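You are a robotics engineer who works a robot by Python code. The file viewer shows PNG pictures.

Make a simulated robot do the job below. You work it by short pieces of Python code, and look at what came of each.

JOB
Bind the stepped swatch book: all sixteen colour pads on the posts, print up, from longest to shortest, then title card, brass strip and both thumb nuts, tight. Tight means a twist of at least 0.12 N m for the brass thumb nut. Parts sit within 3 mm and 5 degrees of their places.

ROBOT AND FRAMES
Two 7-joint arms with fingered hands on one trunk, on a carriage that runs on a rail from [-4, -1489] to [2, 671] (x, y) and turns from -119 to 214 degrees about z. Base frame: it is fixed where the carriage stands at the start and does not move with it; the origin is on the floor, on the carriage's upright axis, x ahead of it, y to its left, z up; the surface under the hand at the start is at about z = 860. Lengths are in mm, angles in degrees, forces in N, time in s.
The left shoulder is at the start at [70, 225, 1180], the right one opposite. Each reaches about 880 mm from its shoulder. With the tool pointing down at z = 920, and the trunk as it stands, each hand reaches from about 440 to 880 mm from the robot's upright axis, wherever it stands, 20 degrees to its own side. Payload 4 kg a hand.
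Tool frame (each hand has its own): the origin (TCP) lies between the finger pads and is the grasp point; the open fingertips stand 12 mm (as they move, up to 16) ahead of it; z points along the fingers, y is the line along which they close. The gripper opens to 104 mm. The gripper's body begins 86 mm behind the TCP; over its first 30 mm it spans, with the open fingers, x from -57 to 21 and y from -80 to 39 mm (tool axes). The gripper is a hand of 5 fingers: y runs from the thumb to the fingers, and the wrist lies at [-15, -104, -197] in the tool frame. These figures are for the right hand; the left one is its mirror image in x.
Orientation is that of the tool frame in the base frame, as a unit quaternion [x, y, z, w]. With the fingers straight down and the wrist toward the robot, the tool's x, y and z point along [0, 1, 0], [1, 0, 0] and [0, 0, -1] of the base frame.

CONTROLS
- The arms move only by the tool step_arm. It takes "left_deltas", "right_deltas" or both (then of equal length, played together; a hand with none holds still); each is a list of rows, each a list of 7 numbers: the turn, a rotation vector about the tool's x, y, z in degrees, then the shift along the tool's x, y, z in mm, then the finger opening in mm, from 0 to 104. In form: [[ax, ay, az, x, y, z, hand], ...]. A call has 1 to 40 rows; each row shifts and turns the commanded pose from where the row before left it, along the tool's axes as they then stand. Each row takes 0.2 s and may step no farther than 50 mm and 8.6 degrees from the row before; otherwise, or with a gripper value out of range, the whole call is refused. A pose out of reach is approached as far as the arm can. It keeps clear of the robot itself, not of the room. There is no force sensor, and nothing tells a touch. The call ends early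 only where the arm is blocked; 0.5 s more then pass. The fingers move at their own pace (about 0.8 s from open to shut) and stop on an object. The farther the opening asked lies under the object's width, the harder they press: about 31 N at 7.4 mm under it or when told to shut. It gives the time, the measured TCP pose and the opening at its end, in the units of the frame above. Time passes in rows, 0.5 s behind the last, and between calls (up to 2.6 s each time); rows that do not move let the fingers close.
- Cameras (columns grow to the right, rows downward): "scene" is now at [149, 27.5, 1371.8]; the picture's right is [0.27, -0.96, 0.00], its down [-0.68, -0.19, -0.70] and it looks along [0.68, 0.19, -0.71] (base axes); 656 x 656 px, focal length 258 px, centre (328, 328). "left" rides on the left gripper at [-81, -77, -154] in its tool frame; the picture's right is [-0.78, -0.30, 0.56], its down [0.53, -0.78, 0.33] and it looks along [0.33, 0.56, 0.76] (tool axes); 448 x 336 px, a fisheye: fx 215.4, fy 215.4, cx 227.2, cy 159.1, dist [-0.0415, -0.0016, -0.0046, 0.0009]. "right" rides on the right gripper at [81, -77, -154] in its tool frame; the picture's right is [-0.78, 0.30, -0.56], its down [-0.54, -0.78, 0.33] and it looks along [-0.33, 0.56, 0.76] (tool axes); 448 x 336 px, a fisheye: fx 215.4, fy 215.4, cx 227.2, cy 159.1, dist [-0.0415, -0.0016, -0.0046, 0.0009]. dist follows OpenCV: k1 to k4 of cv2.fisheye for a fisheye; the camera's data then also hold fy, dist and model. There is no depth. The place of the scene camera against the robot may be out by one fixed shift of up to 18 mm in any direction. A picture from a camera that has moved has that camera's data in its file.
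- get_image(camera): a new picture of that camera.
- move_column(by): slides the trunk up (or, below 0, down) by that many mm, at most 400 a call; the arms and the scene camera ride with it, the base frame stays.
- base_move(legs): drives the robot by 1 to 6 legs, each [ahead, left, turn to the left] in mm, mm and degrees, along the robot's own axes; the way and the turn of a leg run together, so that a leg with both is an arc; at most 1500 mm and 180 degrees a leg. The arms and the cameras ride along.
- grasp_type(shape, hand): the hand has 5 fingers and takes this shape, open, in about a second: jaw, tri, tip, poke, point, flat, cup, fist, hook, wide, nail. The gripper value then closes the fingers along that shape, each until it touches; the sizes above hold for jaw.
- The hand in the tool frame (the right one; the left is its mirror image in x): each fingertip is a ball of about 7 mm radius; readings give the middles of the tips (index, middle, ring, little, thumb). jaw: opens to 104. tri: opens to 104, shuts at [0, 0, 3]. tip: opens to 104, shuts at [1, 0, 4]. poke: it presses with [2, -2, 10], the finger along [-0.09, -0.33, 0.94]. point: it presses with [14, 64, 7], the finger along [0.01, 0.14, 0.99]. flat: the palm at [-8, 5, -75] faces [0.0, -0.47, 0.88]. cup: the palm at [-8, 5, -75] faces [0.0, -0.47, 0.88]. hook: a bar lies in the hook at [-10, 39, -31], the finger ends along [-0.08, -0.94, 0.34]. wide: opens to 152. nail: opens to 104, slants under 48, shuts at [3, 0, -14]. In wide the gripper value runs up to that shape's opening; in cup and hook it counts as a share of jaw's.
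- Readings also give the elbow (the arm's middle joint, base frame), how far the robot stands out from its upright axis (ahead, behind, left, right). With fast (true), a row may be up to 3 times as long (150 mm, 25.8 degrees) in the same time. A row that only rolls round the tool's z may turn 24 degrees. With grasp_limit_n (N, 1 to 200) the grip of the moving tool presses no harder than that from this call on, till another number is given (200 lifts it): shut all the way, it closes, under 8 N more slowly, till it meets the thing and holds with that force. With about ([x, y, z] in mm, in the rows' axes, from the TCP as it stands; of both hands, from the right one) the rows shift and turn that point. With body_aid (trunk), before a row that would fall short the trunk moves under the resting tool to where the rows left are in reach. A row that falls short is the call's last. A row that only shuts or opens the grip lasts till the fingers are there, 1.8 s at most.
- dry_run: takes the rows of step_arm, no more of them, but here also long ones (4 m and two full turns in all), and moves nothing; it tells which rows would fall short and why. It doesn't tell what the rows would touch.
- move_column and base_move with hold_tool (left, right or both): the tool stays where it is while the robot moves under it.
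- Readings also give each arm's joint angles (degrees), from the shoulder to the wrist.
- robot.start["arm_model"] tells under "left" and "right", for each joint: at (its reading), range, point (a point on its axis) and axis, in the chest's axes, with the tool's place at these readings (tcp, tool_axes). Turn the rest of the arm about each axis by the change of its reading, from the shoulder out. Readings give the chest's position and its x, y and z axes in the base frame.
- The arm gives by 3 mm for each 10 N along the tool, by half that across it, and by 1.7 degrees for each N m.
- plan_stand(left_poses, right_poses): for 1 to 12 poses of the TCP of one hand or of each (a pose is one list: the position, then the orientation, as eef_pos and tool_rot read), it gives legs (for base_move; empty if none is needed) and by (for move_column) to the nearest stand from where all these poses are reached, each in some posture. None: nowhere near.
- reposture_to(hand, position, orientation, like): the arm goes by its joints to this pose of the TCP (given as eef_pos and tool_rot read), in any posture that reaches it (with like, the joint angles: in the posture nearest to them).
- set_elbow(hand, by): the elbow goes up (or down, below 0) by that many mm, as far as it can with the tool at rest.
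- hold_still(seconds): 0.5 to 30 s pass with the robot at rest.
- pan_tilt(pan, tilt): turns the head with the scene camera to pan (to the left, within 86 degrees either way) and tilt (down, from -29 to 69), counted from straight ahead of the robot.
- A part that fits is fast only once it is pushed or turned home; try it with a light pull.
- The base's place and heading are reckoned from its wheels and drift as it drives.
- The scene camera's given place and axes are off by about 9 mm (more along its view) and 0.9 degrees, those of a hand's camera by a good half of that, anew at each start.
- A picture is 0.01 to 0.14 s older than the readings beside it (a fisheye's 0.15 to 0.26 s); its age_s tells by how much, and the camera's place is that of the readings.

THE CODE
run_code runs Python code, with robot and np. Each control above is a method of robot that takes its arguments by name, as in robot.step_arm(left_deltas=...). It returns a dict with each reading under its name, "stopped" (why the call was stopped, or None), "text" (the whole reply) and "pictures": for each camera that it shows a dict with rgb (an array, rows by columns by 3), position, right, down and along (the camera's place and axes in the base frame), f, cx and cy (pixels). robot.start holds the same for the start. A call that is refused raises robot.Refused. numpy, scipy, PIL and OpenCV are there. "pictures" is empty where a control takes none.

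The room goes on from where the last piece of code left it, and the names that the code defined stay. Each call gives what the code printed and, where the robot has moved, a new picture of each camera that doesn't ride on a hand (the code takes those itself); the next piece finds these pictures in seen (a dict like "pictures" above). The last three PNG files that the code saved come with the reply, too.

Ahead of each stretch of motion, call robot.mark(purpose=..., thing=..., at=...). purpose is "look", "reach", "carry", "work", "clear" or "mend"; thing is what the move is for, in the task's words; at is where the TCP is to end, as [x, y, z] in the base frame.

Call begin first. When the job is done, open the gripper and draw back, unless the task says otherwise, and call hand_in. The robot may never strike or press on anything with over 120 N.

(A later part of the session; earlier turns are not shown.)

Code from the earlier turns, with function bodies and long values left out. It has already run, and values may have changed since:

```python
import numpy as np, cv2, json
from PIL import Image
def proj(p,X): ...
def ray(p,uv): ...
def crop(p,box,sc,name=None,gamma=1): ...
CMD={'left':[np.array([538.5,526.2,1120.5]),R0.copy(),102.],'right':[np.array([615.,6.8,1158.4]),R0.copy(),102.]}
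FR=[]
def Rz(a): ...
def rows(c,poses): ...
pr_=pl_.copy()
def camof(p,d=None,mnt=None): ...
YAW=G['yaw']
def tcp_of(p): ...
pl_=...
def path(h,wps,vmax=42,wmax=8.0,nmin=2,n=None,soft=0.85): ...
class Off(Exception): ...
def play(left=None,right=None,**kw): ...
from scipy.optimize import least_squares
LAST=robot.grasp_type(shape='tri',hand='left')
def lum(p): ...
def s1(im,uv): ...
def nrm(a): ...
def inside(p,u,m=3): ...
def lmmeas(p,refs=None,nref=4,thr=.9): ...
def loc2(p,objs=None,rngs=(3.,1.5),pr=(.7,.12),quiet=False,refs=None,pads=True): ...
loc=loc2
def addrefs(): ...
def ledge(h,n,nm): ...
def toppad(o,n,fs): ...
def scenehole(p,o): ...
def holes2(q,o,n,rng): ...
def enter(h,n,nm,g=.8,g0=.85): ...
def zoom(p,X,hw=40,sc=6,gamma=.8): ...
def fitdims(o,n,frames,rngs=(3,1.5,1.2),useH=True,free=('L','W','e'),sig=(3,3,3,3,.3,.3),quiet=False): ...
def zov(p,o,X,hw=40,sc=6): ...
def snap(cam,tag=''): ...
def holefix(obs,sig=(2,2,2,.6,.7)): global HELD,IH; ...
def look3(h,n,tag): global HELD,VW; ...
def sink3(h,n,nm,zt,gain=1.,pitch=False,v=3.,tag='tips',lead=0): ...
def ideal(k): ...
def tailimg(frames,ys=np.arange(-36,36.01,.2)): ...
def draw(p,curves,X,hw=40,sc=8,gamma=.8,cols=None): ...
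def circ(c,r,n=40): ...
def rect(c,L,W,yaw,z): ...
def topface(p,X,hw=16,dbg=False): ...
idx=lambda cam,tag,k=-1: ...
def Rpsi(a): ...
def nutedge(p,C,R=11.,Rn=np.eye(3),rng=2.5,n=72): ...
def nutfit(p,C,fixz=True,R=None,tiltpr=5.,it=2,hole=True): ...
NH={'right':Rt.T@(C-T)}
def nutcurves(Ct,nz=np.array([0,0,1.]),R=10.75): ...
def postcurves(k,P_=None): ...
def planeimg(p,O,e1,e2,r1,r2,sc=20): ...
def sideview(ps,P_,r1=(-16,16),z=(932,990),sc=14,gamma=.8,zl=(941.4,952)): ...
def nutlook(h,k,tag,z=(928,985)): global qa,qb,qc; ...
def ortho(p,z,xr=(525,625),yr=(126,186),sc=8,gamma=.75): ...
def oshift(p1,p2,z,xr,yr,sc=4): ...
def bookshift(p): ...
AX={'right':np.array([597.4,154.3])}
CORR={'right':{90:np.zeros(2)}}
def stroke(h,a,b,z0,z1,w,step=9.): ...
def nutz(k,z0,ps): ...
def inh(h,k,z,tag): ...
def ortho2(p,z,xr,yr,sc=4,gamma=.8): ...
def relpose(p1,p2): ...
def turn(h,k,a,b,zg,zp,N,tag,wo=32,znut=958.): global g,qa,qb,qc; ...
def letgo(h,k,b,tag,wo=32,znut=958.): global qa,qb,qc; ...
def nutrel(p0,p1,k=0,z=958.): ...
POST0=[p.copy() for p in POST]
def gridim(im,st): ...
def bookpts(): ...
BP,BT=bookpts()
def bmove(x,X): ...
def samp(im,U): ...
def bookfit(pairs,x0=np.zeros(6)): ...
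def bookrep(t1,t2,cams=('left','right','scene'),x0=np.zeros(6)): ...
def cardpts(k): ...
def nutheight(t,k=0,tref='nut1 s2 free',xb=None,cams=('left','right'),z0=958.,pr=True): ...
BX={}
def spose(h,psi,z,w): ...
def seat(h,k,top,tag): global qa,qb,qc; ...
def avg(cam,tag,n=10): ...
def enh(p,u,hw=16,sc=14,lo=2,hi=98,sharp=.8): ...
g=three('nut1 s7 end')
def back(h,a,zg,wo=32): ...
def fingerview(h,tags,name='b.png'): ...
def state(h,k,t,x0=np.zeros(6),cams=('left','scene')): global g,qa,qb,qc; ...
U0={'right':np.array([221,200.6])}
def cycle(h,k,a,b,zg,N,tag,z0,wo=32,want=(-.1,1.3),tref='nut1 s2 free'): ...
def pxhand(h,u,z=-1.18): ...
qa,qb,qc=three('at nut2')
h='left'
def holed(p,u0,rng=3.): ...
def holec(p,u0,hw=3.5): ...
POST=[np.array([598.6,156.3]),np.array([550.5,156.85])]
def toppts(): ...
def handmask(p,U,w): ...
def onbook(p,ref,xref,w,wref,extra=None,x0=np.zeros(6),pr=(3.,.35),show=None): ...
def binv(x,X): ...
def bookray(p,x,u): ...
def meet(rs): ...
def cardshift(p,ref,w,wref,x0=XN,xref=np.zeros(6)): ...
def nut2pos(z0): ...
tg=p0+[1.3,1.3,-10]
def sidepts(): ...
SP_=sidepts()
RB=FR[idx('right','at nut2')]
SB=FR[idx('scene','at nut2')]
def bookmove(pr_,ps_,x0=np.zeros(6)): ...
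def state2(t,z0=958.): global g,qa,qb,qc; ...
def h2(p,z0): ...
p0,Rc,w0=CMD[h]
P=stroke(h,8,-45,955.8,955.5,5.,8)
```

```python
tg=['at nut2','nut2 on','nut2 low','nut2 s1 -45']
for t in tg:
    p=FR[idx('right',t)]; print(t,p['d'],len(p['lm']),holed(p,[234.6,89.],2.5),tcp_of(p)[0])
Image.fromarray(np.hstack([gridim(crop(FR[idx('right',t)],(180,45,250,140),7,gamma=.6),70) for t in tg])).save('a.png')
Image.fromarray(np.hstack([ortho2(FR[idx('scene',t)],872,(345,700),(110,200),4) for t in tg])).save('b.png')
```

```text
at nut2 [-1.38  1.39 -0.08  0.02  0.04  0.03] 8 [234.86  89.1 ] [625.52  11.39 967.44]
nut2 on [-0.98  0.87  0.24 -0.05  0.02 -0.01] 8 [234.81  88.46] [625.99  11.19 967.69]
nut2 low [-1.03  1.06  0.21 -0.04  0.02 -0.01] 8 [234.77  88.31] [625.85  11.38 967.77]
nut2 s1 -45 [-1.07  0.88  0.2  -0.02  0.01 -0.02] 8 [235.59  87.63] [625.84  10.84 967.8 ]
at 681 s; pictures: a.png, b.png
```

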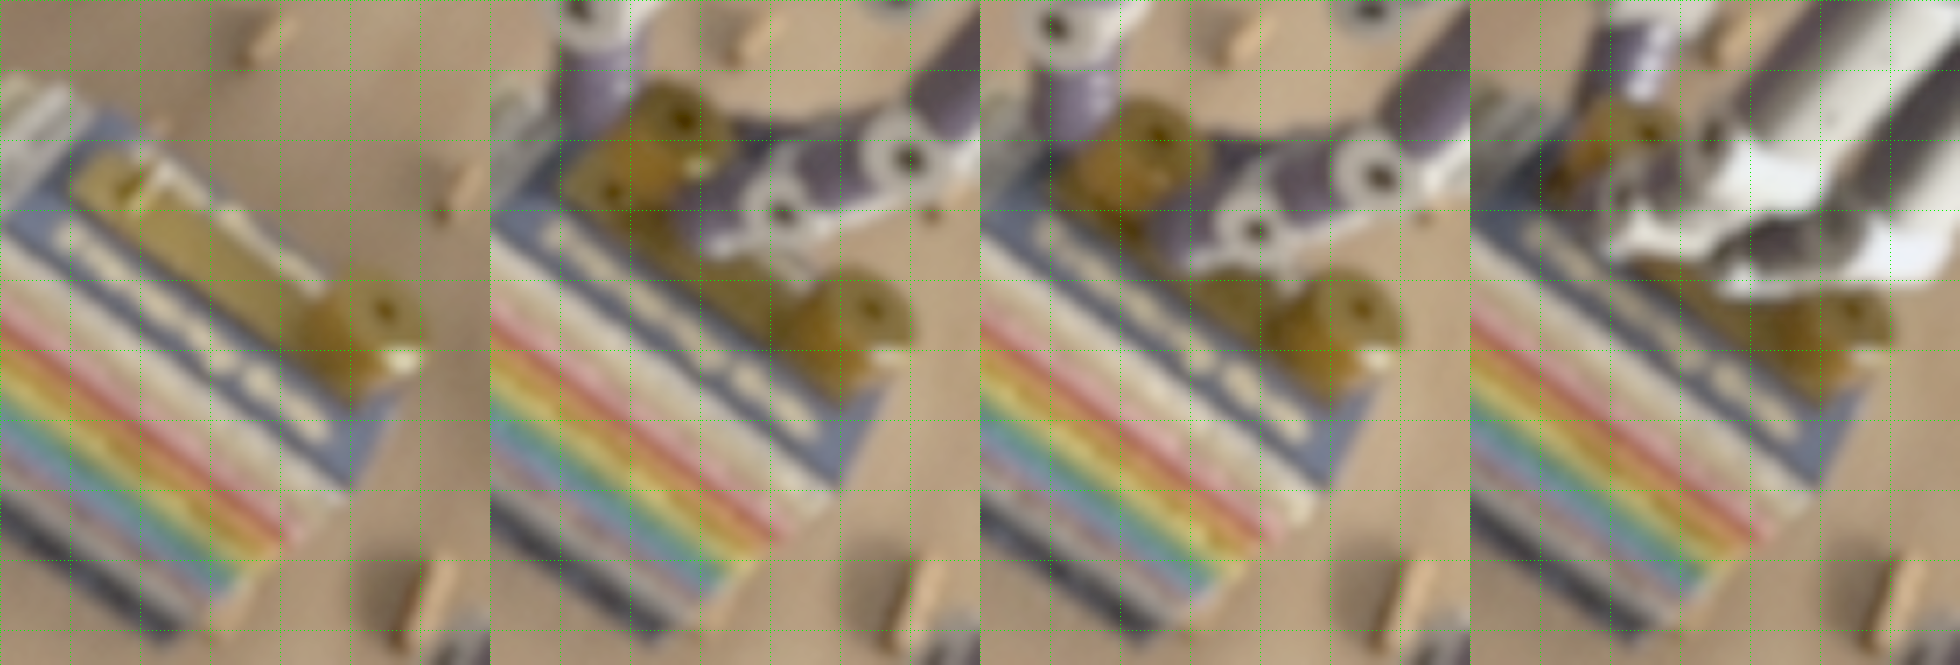

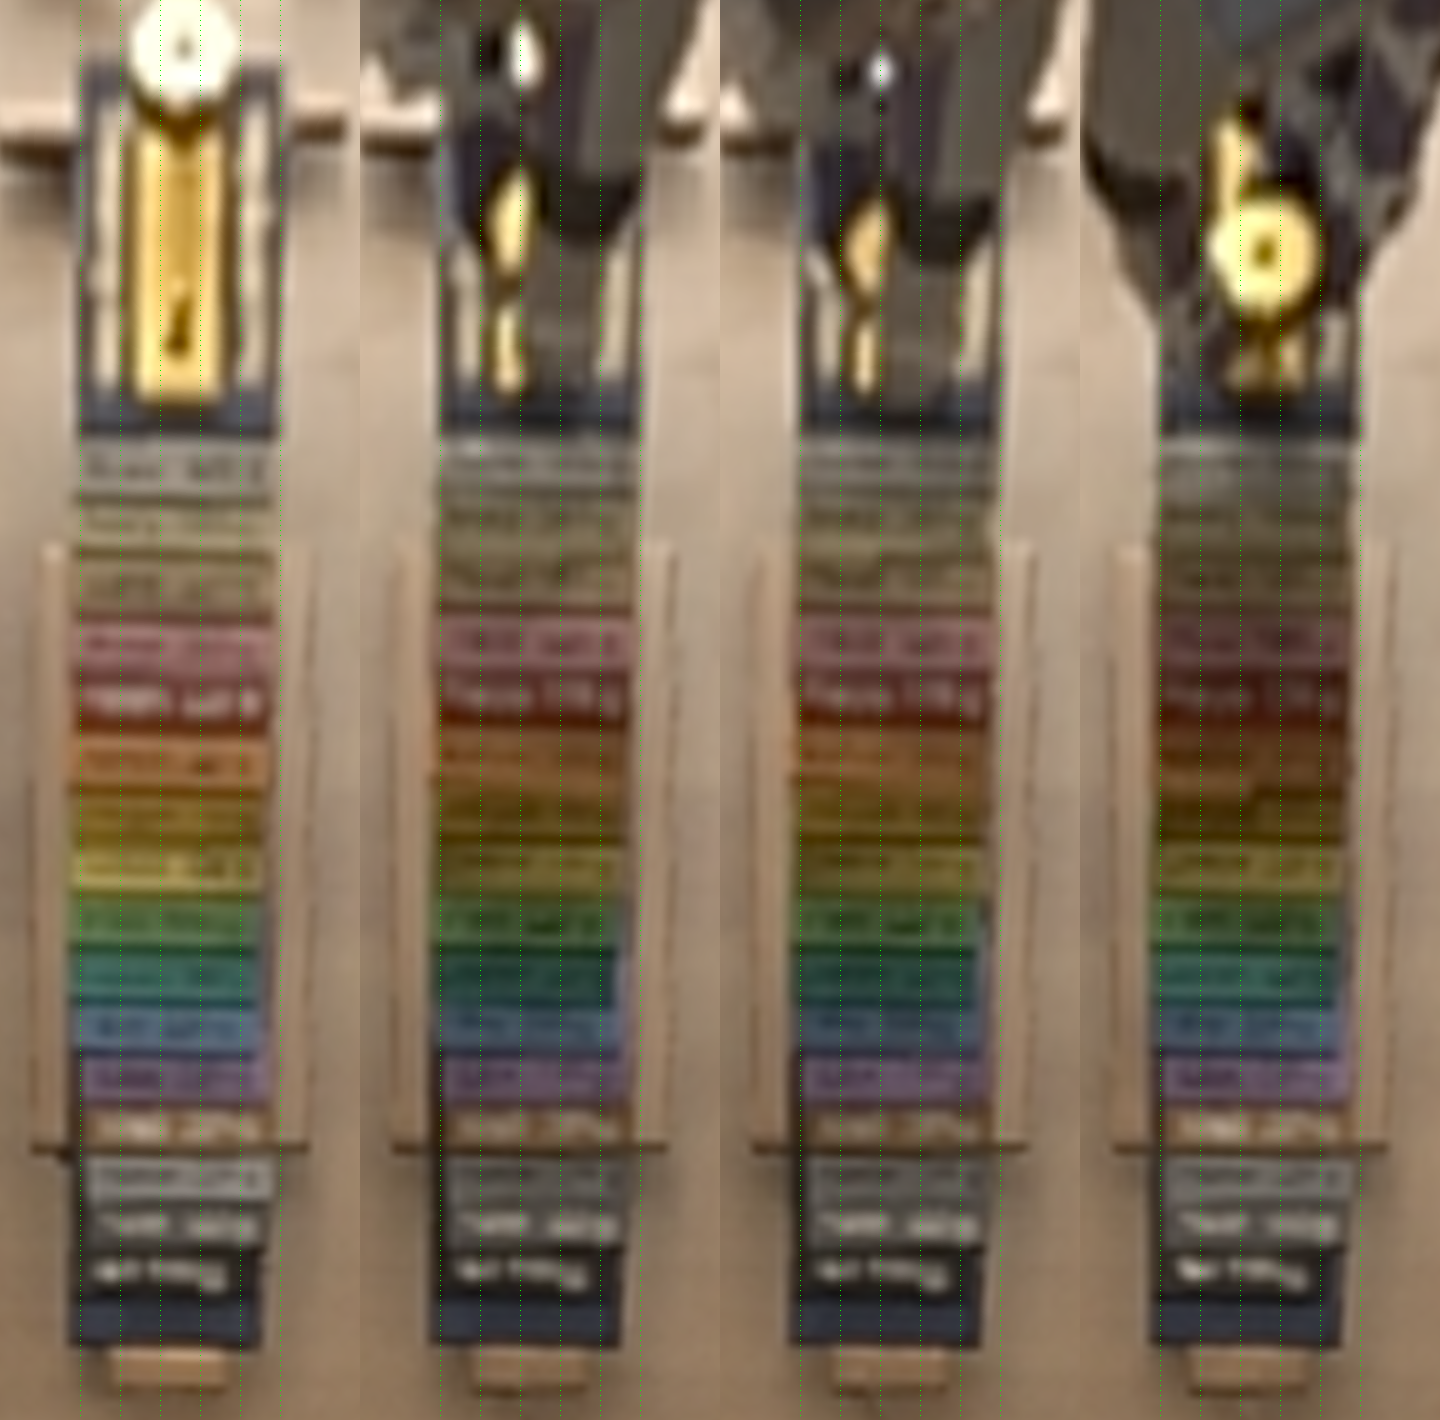

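```python
def hp(p,sg):
    L=np.log(p['rgb'].astype(np.float32)+12); return cv2.GaussianBlur(L,(0,0),sg)-cv2.GaussianBlur(L,(0,0),3.5)
def bookmove(pr_,ps_,x0=np.zeros(5)):
    y=np.array(x0,float); top=BP[(BT==0)&(BP[:,0]<515)]; full=lambda y:np.array([y[0],y[1],23*abs(np.radians(y[2]))+y[4],y[2],0,y[3]])
    for sg in(1.2,.6):
        D=[]
        for p1,p2,X_ in((RB,pr_,np.vstack([top[top[:,0]<500],SP_])),(SB,ps_,top[top[:,0]<500])):
            D.append((camof(p2),hp(p2,sg),X_,samp(hp(p1,sg),proj(camof(p1),X_))))
        def res(y): return np.r_[np.concatenate([(samp(im,proj(q2,bmove(full(y),X_)))-A).ravel()/.1 for q2,im,X_,A in D]),y[4]*10]
        st=np.array([.3,.3,.2,.1,.3]); o=least_squares(res,y,jac=lambda x:np.stack([(res(x+e)-res(x-e))/(2*e.sum()) for e in np.diag(st)],1),loss='soft_l1',f_scale=.3,max_nfev=20); y=o.x
    return full(y)
for t in tg[1:]: print(t,bookmove(FR[idx('right',t)],FR[idx('scene',t)]))
P=stroke(h,-45,-100,955.5,955.4,5.,8.5); play(left=P+[P[-1]]*2,tol=5); x=state2('nut2 s1 -100')
print(robot.dry_run(left_deltas=rows(CMD[h],stroke(h,-100,-165,955.4,955.3,5.,8.5)))['text'][:200],LAST['left_joint angles'])
```

```text
nut2 on [ 0.02  0.06 -0.1  -0.01  0.    0.06]
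nut2 low [-0.02  0.19 -0.17  0.13  0.    0.12]
nut2 s1 -45 [ 0.01 -0.06 -0.21  0.04  0.    0.02]
left cmd [550.25 157.9  955.4 ] err [-0.45 -0.7   1.7 ] rot [-0.36 -0.2   0.13] w 14.4 t 683.3 n 11
nut2 s1 -100 book [-0.18  0.13 -0.09  0.23  0.    0.03] post top moved [-0.18 -0.24 -0.09] 
   hole px [228.28 197.22] in hand [1.07 1.69] tips [[-9.0, 13.4, 4.0], [8.7, 13.2, 3.3], [1.0, -15.3, 3.0]]
every row is in reach
left fingertips at the last pose, as now bent (base frame): [[536.0, 162.0, 952.0], [541.0, 145.0, 953.0], [562.0, 134.0, 1022.0], [567.0, 123.0, 1027.0], [566.0, 160.0, 953.0]] [66.9, 20.3, -58.5, 81.2, 91.4, -82.2, -46.9]
at 683 s; pictures: scene
```

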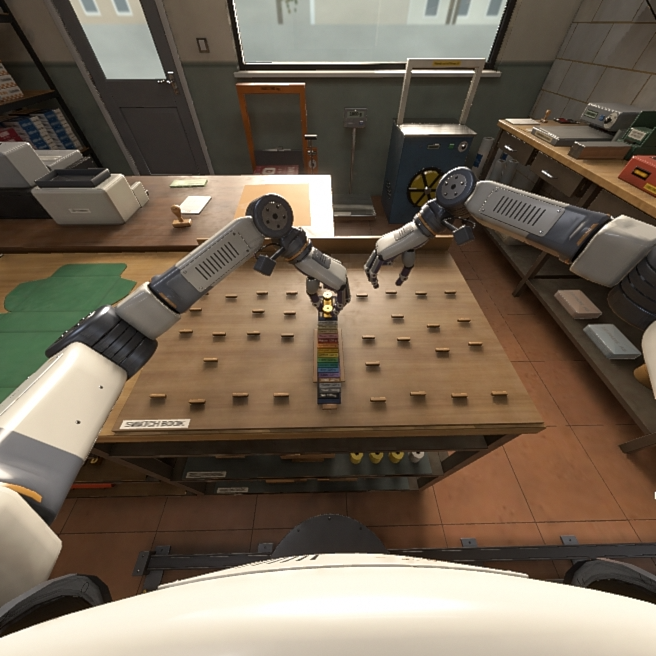

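```python
CORR['left'][-160]=CORR['left'].pop(-150)
P=stroke(h,-100,-160,955.4,955.3,5.,8.5); play(left=P+[P[-1]]*2,tol=5); x=state2('nut2 s1 end')
play(left=[[CMD[h][0],CMD[h][1],30.]]*2,tol=5,quiet=True); x=state2('nut2 s1 free')
TURN2=168
Image.fromarray(np.hstack([zoom(qb,[565,156,955],40,8,.65)[0],zoom(qa,[570,156,955],32,10,.65)[0],zoom(qc,[570,156,955],16,20)[0]])).save('a.png')
fingerview(h,['nut2 low','nut2 s1 -100','nut2 s1 end','nut2 s1 free'])
```

```text
left cmd [551.32 157.   955.3 ] err [-1.62 -0.2   2.2 ] rot [ 0.23  0.12 -0.05] w 14.5 t 685.7 n 11
nut2 s1 end book [-0.02 -0.12 -0.08  0.08  0.    0.03] post top moved [-0.02 -0.27 -0.08] 
   hole px [228.45 197.21] in hand [0.91 1.61] tips [[-9.0, 13.4, 4.0], [8.7, 13.2, 3.3], [0.1, -15.2, 2.7]]
nut2 s1 free book [ 0.06 -0.04 -0.25  0.09  0.    0.  ] post top moved [ 0.06 -0.17 -0.24] 
   hole px [228.17 197.02] in hand [1.11 1.91] tips [[-8.9, 21.6, 4.0], [9.7, 21.4, 4.2], [-0.1, -22.9, 2.4]]
at 687 s; pictures: scene, a.png, b.png
```

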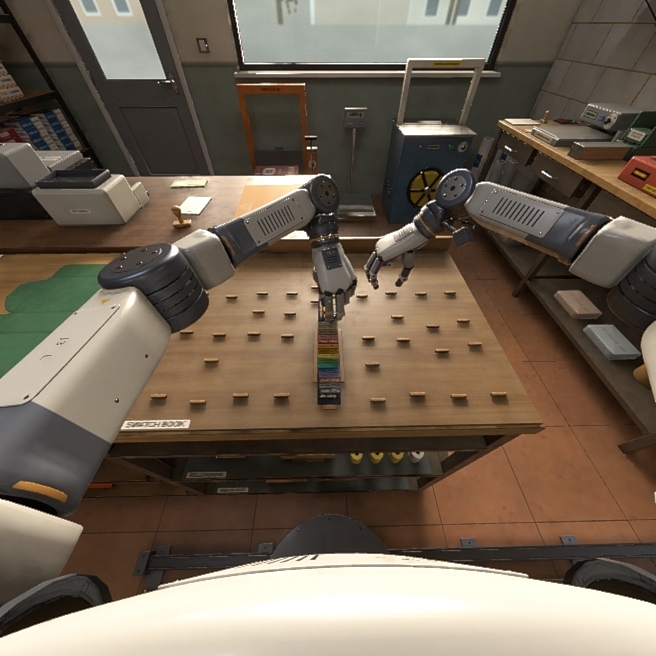

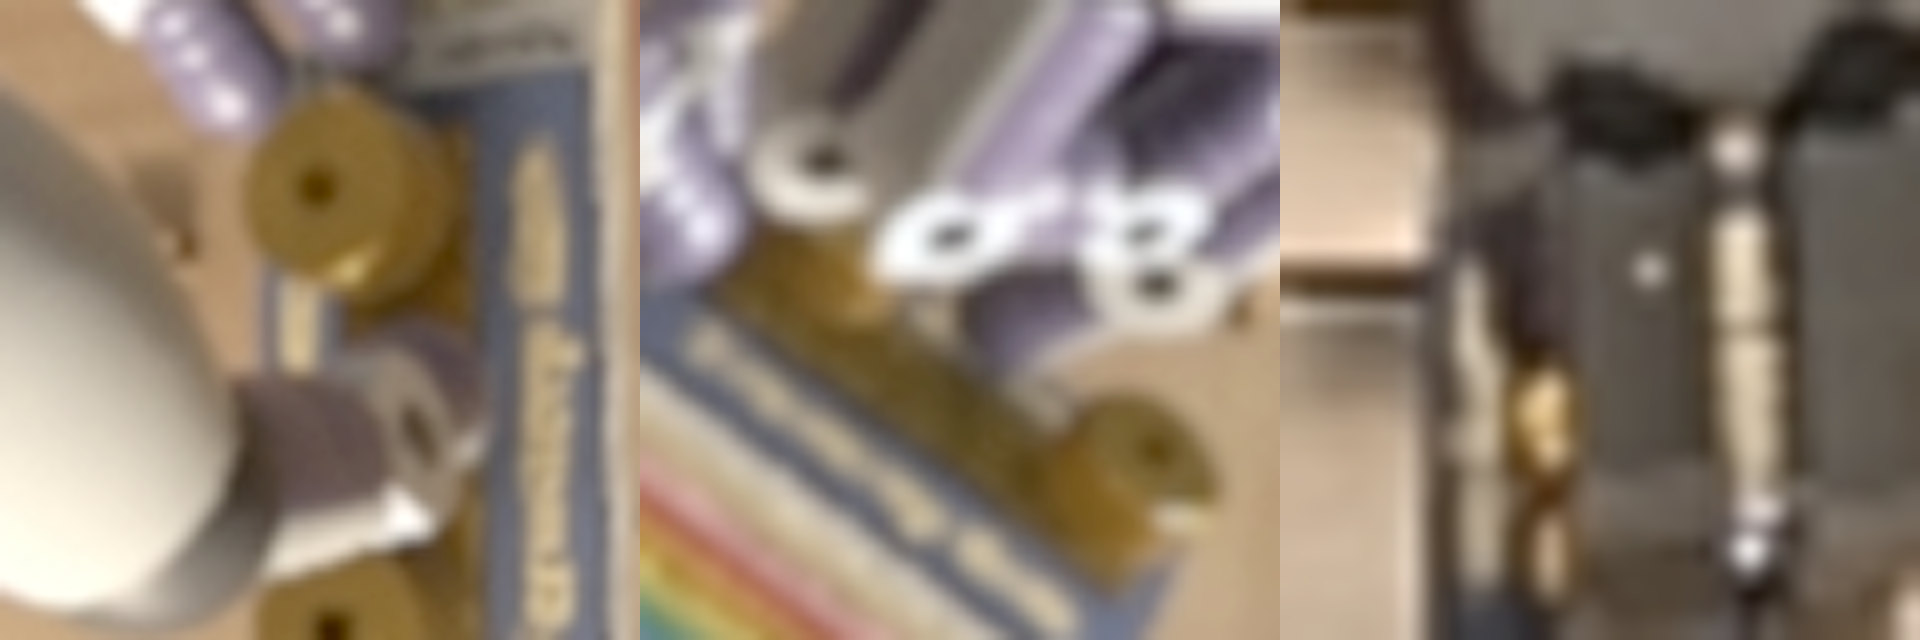

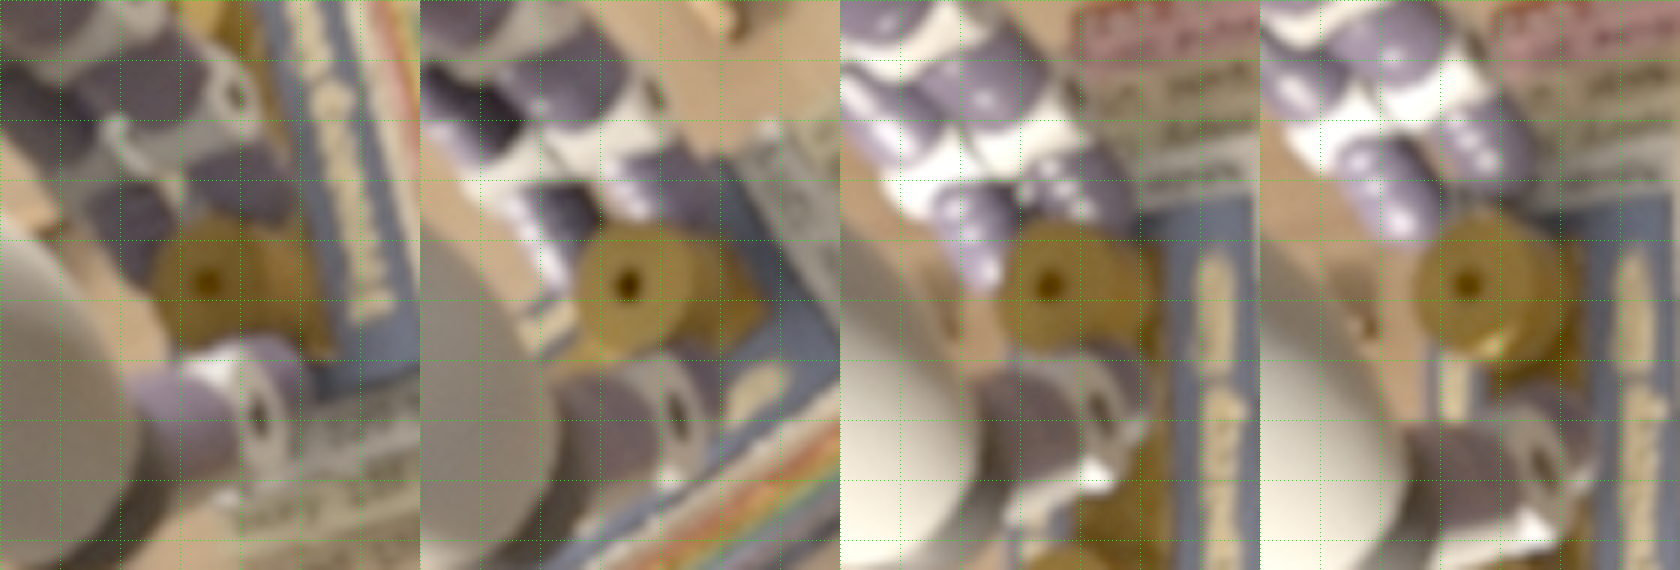

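```python
U0['left']=np.array([228.4,196.8]); WANT=pxhand('left',U0['left'],-.8); H2=[]
def open2(tag,zg,a=8):
    back('left',a,zg,30)
    pr_=avg('right',tag+' open',4); pr_['rgb']=pr_['avg'].astype(np.uint8); loc(pr_,pr=(1.,.2),quiet=True); pl_=snap('left',tag+' open'); u=holed(pl_,U0['left'],5); e=pxhand('left',u,-.8)-WANT
    hh=h2(pr_,zg+2.5); H2.append((TURN2,hh[2])); print(tag,'turned',TURN2,'px',u,'off centre',e,'heights',hh)
    d=(Rpsi(a)@np.r_[e,0])[:2]
    if np.linalg.norm(d)>4: raise Off('nut not centred')
    if np.linalg.norm(d)>1.2:
        CORR['left'][a]=CORR['left'].get(a,np.zeros(2))+.7*d; play(left=[spose('left',a,zg,30)],tol=6,quiet=True); print('  centred by',.7*d)
def cycle2(tag,zg,N=14,a=8,b=-160):
    global TURN2
    open2(tag,zg,a)
    play(left=[spose('left',a,zg,5.)],grasp_limit_n=N,tol=6,quiet=True); snap('left',tag+' grip')
    P=stroke('left',a,b,zg,zg-.33,5.,9.5); play(left=P+[P[-1]],tol=6); TURN2+=a-b; x=state2(tag+' end')
    e=pxhand('left',holed(qb,U0['left'],5),-.8)-WANT
    if abs(x[3])>1.5 or np.linalg.norm(e)>2.5: raise Off('book leans or nut drifts')
    play(left=[[CMD['left'][0],CMD['left'][1],30.]],tol=6,quiet=True)
cycle2('nut2 s2',955.6); cycle2('nut2 s3',955.3)
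fingerview(h,['nut2 s2 grip','nut2 s2 end','nut2 s3 grip','nut2 s3 end'])
```

```text
left cmd [548.62 157.12 955.6 ] err [ 0.58 -1.72  2.5 ] rot [-0.27 -0.83  0.28] w 30.5 t 691.0 n 16
nut2 s2 turned 168 px [225.45 195.34] off centre [2.27 2.72] heights (np.float64(956.39), np.float64(957.37), np.float64(-0.98))
  centred by [1.67 1.84]
left cmd [551.32 157.   955.27] err [-0.42  1.3   1.43] rot [-0.31  0.36  0.11] w 13.7 t 697.5 n 22
nut2 s2 end book [0.11 0.49 1.23 3.41 0.   0.36] post top moved [ 0.12 -4.81  1.13] 
   hole px [231.44 192.3 ] in hand [-3.38  4.25] tips [[-7.9, 10.4, 2.1], [7.5, 17.0, 5.0], [1.4, -13.5, 1.8]]
Traceback (most recent call last):
  File "code377", line 18, in <module>
    cycle2('nut2 s2',955.6); cycle2('nut2 s3',955.3)
    ~~~~~~^^^^^^^^^^^^^^^^^
  File "code377", line 16, in cycle2
    if abs(x[3])>1.5 or np.linalg.norm(e)>2.5: raise Off('book leans or nut drifts')
                                               ^^^^^^^^^^^^^^^^^^^^^^^^^^^^^^^^^^^^^
Off: book leans or nut drifts
at 698 s; pictures: scene
```

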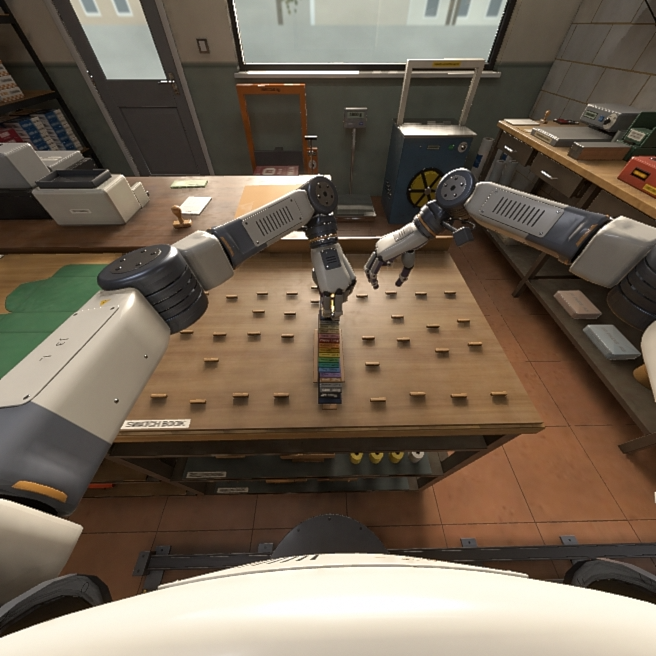

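```python
fingerview(h,['nut2 s1 free','nut2 s2 open','nut2 s2 grip','nut2 s2 end'])
Image.fromarray(np.hstack([gridim(crop(FR[idx('right',t)],(180,45,250,140),7,gamma=.6),70) for t in ['nut2 low','nut2 s2 open','nut2 s1 end','nut2 s2 end']])).save('a.png')
print(LAST['text'])
```

```text
clock: 697.5
left_eef_pos: [550.9, 158.3, 956.7]
left_tool_rot: [0.82, -0.573, -0.001, 0.004]
left_width: 13.7
left_shape: tri
left_fingertips: [[-7.9, 10.4, 2.1], [7.5, 17.0, 5.0], [25.3, -3.3, -66.4], [37.1, -4.9, -70.6], [1.4, -13.5, 1.8]]
left_joint angles: [82.5, 3.7, -79.6, 47.8, 112.6, -107.5, -110.5]
left_elbow: [410.7, 386.6, 1143.6]
right_eef_pos: [625.8, 11.1, 969.3]
right_tool_rot: [0.002, 1.0, 0.0, 0.001]
right_width: 37.5
right_shape: tri
right_fingertips: [[9.2, 27.1, 2.9], [-9.2, 26.6, 3.8], [-25.6, -7.4, -56.3], [-36.1, -9.0, -62.4], [0.4, -27.8, 3.6]]
right_joint angles: [89.7, 35.3, -93.0, 67.4, 124.2, -68.4, -65.0]
right_elbow: [358.5, -249.8, 1181.8]
left joints allow a turn about the tool's z of: [60.0, -270.0]
trunk travel left (down, up): [-679.0, 261.0]
robot x, y, heading: [0.6, 157.7, 0.0]
stands out: [718.0, 228.0, 732.0, 1869.0]
chest position: [-0.4, 158.4, 1184.8]
chest axes: [[1.0, -0.0008, 0.0008], [0.0008, 1.0, -0.0001], [-0.0008, 0.0001, 1.0]]
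head pan, tilt: [0.1, 49.9]
at 698 s; pictures: b.png, a.png
```

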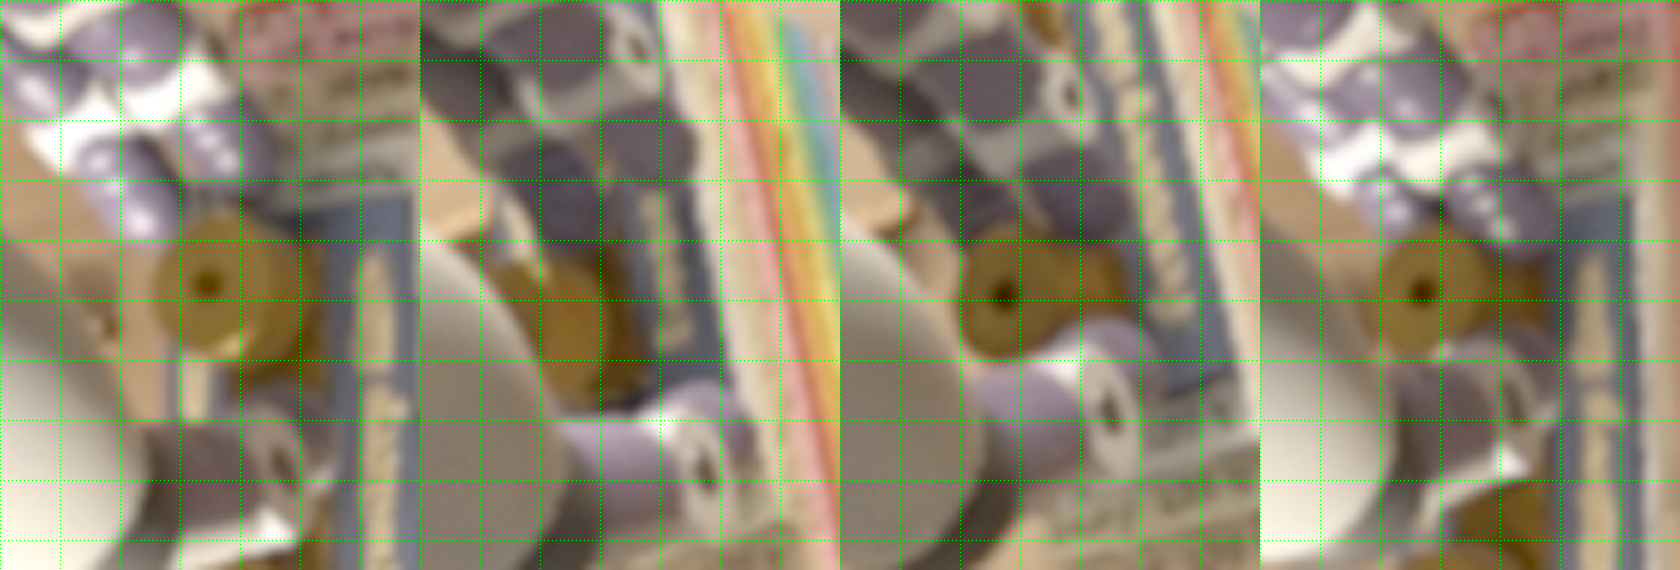

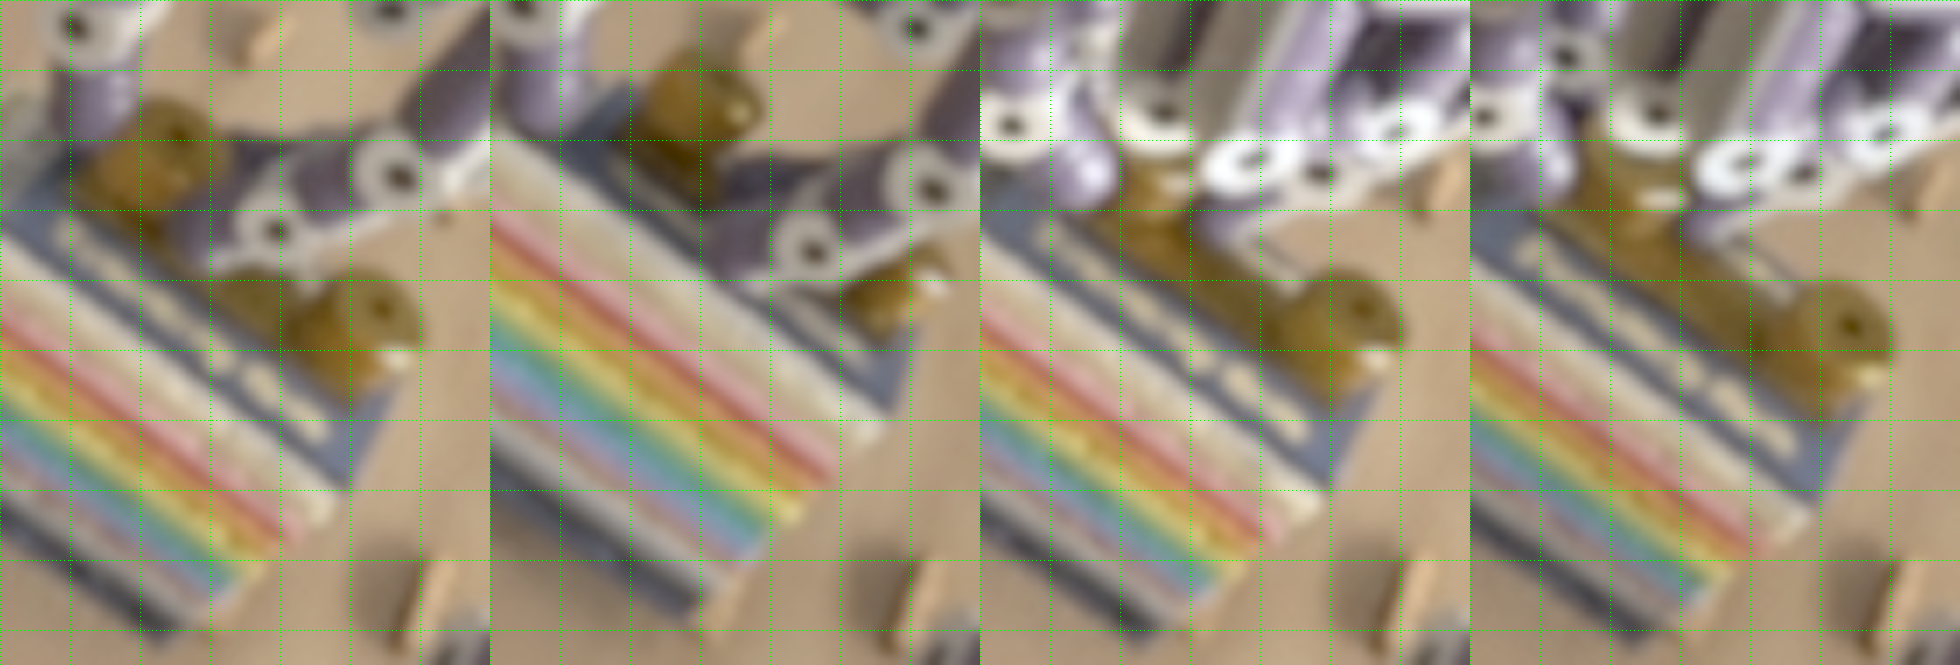

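```python
p0,Rc,w0=CMD[h]; robot.mark(purpose="mend",thing="swatch book",at=(p0+[0,4.5,-1]).tolist())
P=path(h,[(p0+[0,4.3,-.8],Rc,w0)],n=3); play(left=P+[[P[-1][0],Rc,27.]]*2,tol=6); x=state2('nut2 s2 free')
print(holed(qb,[222,198],5))
def toolview(p,own,xplane,yr=(-60,60),zr=(-50,20),sc=8,gamma=.65):
    T,Rt=own; im,a,b=planeimg(p,T+Rt@[xplane,0,0],Rt[:,1],-Rt[:,2],yr,(-zr[1],-zr[0]),sc); im=(255*(np.clip(im,0,255)/255)**gamma).astype(np.uint8).copy()
    for y in range(yr[0],yr[1],10): im[::4,int((y-yr[0])*sc)]=(0,255,0) if y else (255,0,0)
    for z in range(zr[0],zr[1],10): im[int((z-zr[0])*sc),::4]=(0,255,0) if z else (255,0,0)
    return im
o1=(np.array([548.62,157.12,955.8])+[.4,.3,1.6],Rpsi(8)); o2=(np.array([548.62,157.12,955.6])+[.4,-1.2,2.5],Rpsi(8)); o3=(np.array([548.62,157.12,967.2])+[.6,.3,1.2],Rpsi(8))
Image.fromarray(np.vstack([np.hstack([toolview(FR[idx('right','nut2 tip')],o3,x_) for x_ in(-16,-7)]),np.hstack([toolview(FR[idx('right','nut2 s2 open')],o2,x_) for x_ in(-16,-7)])])).save('a.png')
```

```text
left cmd [551.32 161.3  954.47] err [0.98 0.5  0.93] rot [-0.25  0.04  0.2 ] w 28.6 t 700.1 n 5
nut2 s2 free book [ 0.04  0.12 -0.19 -0.13  0.    0.3 ] post top moved [ 0.04  0.07 -0.2 ] 
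   hole px [222.92 197.23] in hand [6.08 4.37] tips [[-7.5, 20.7, 3.6], [8.7, 21.3, 4.2], [0.1, -21.0, 2.3]]
[222.46 197.27]
at 700 s; pictures: scene, a.png
```

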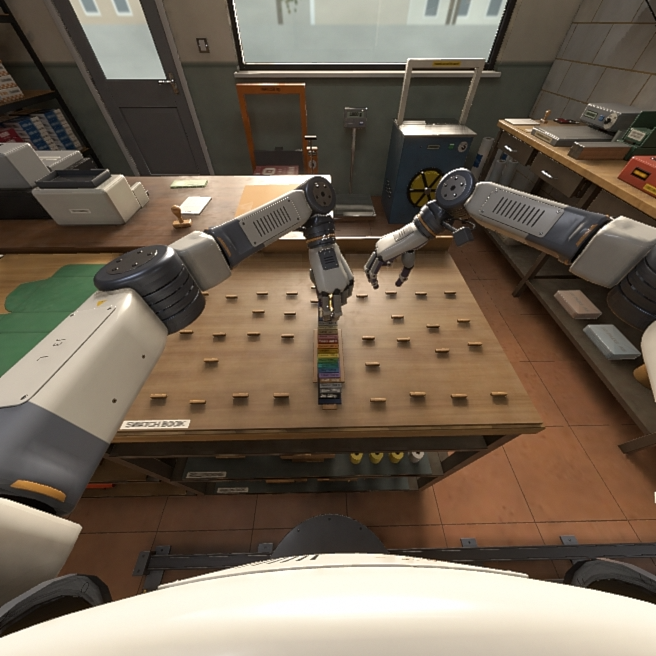

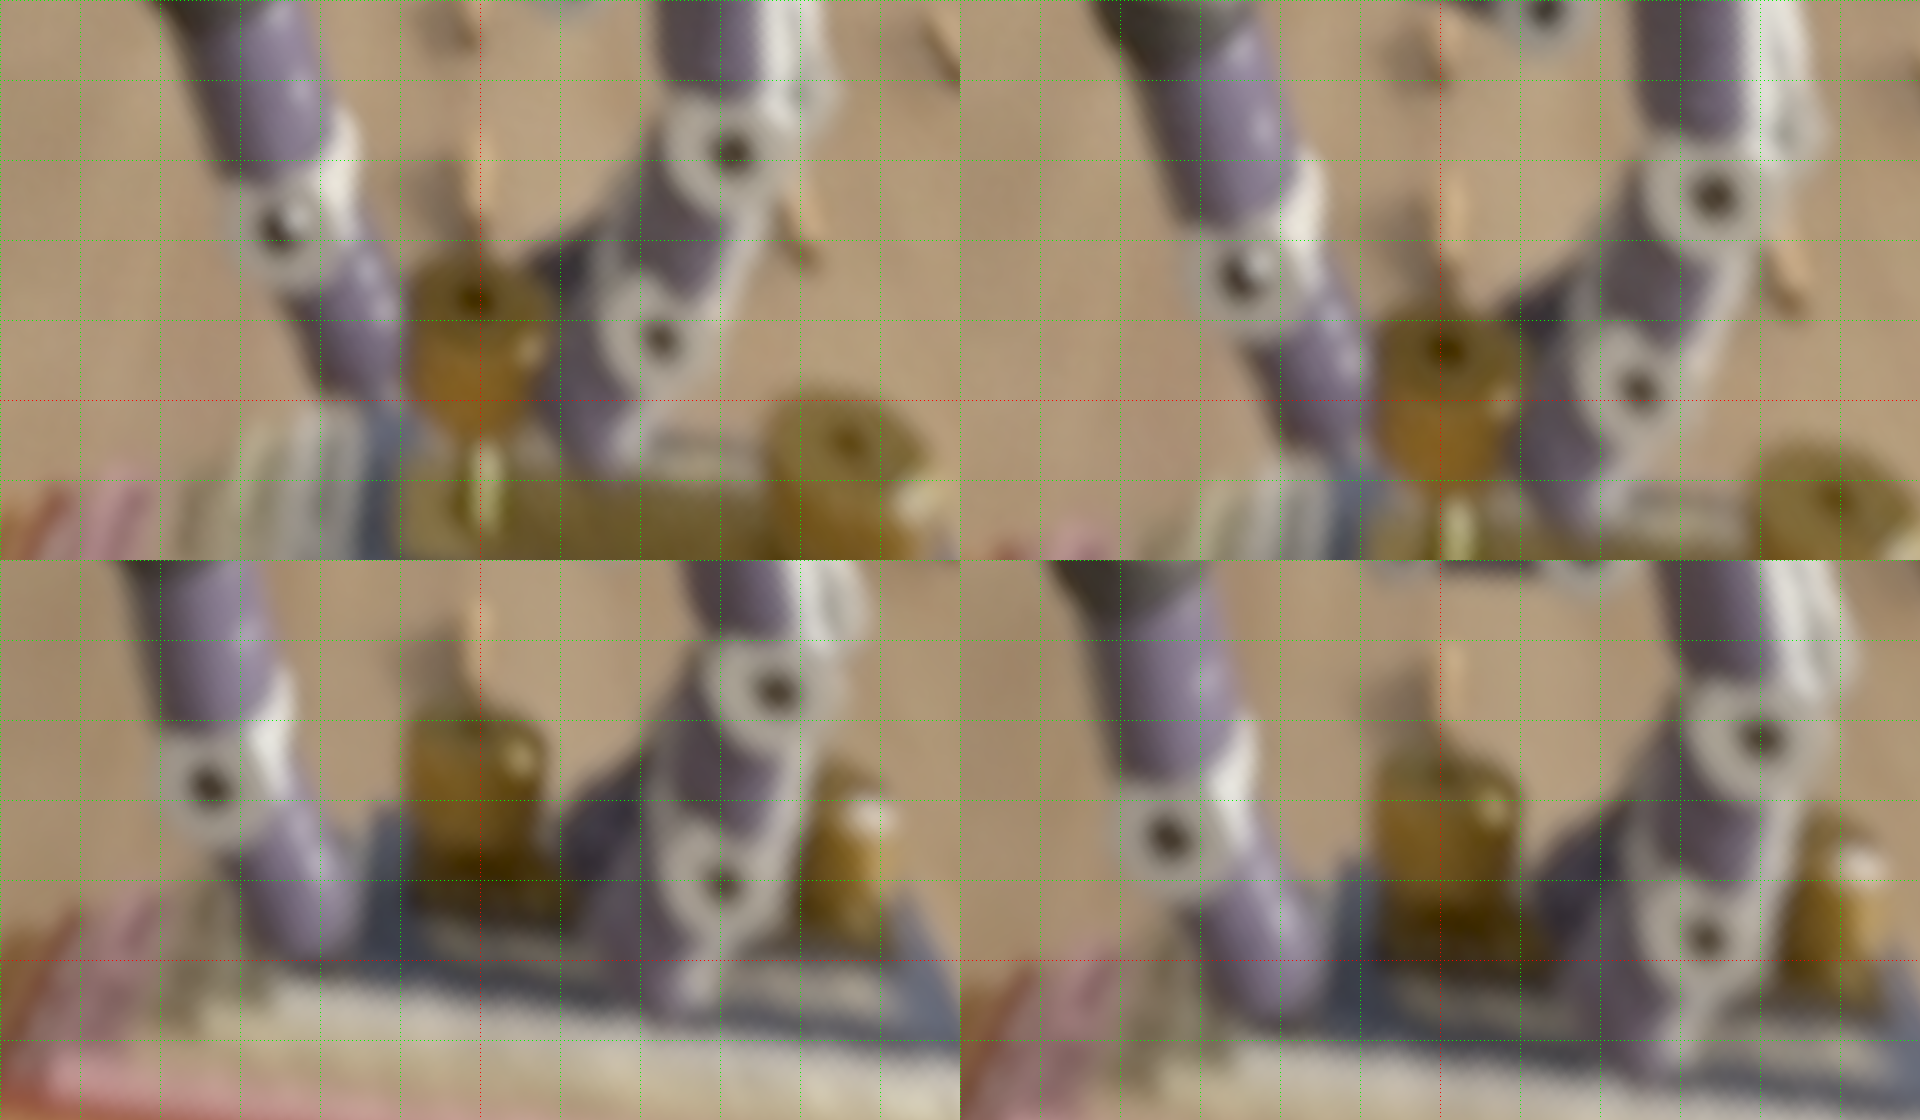

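```python
CORR['left'][8]=np.zeros(2)
x=state2('ctx start')
from PIL import Image
def tile(ps,cs,half,sc,fn):
    ims=[]
    for p,c,hf in zip(ps,cs,half):
        u=proj(camof(p),np.array(c,float)); x0,y0=int(u[0]-hf),int(u[1]-hf)
        a=p.get('avg',p['rgb']).astype(np.uint8)
        im=Image.fromarray(a).crop((x0,y0,x0+2*hf,y0+2*hf)).resize((sc,sc),Image.BICUBIC); ims.append(np.array(im))
    Image.fromarray(np.hstack(ims)).save(fn)
tile([qa,qb,qc],[(560,157,950)]*3,[70,80,50],560,'t.png')
print(LAST.keys()); print(H2)
```

```text
ctx start book [ 0.04  0.11 -0.17 -0.12  0.    0.29] post top moved [ 0.04  0.05 -0.17] 
   hole px [222.93 197.22] in hand [6.07 4.37] tips [[-7.5, 20.7, 3.6], [8.7, 21.3, 4.2], [0.1, -21.0, 2.3]]
dict_keys(['stopped', 'text', 'clock', 'left_eef_pos', 'left_tool_rot', 'left_width', 'left_shape', 'left_fingertips', 'left_joint angles', 'left_elbow', 'right_eef_pos', 'right_tool_rot', 'right_width', 'right_shape', 'right_fingertips', 'right_joint angles', 'right_elbow', "left joints allow a turn about the tool's z of", 'trunk travel left (down, up)', 'robot x, y, heading', 'stands out', 'chest position', 'chest axes', 'head pan, tilt', 'pictures'])
[(168, np.float64(-0.98))]
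at 700 s; pictures: t.png
```

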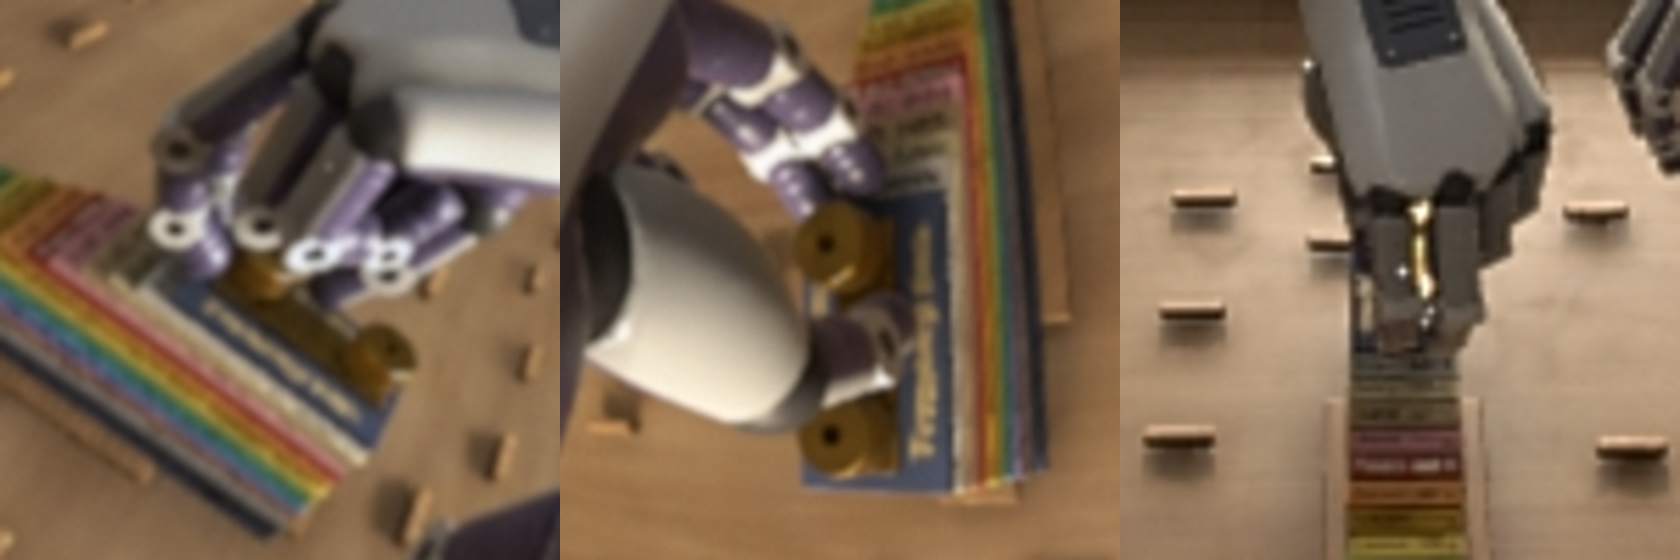

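```python
CORR['left']={8:np.zeros(2),-90:np.array([0,-.8]),-160:np.array([0,-.8])}
def open3(tag,zg,a=-35,wo=25):
    global pr_,pl_,ps_
    back('left',a,zg,wo)
    pr_=avg('right',tag+' open',4); pr_['rgb']=pr_['avg'].astype(np.uint8); pl_=snap('left',tag+' open'); ps_=snap('scene',tag+' open')
    for p in(pr_,ps_): loc(p,pr=(1.,.2),quiet=True)
    x=bookmove(pr_,ps_); u=holed(pl_,U0['left'],5); e=pxhand('left',u,-.8)-WANT
    hh=h2(pr_,zg+2.5); H2.append((TURN2,hh[2])); print(tag,'turned',TURN2,'book',x,'px',u,'off centre',e,'heights',hh)
    if abs(x[3])>1.2: raise Off('book leans')
    if np.linalg.norm(e)>2.2: raise Off('nut not centred')
    return e
robot.mark(purpose="work",thing="second brass thumb nut",at=[550,157,955])
try: e=open3('n2 s3',954.6,-35,27)
finally: tile([pr_,pl_,ps_],[(560,157,950)]*3,[70,80,50],560,'t.png')
```

```text
left cmd [548.86 157.77 954.6 ] err [-0.06  0.53  1.2 ] rot [0.05 0.15 0.03] w 28.6 t 702.9 n 13
n2 s3 turned 336 book [ 0.1   0.33 -0.23 -0.07  0.    0.36] px [227.63 196.7 ] off centre [0.68 0.47] heights (np.float64(959.82), np.float64(955.02), np.float64(4.8))
at 703 s; pictures: scene, t.png
```

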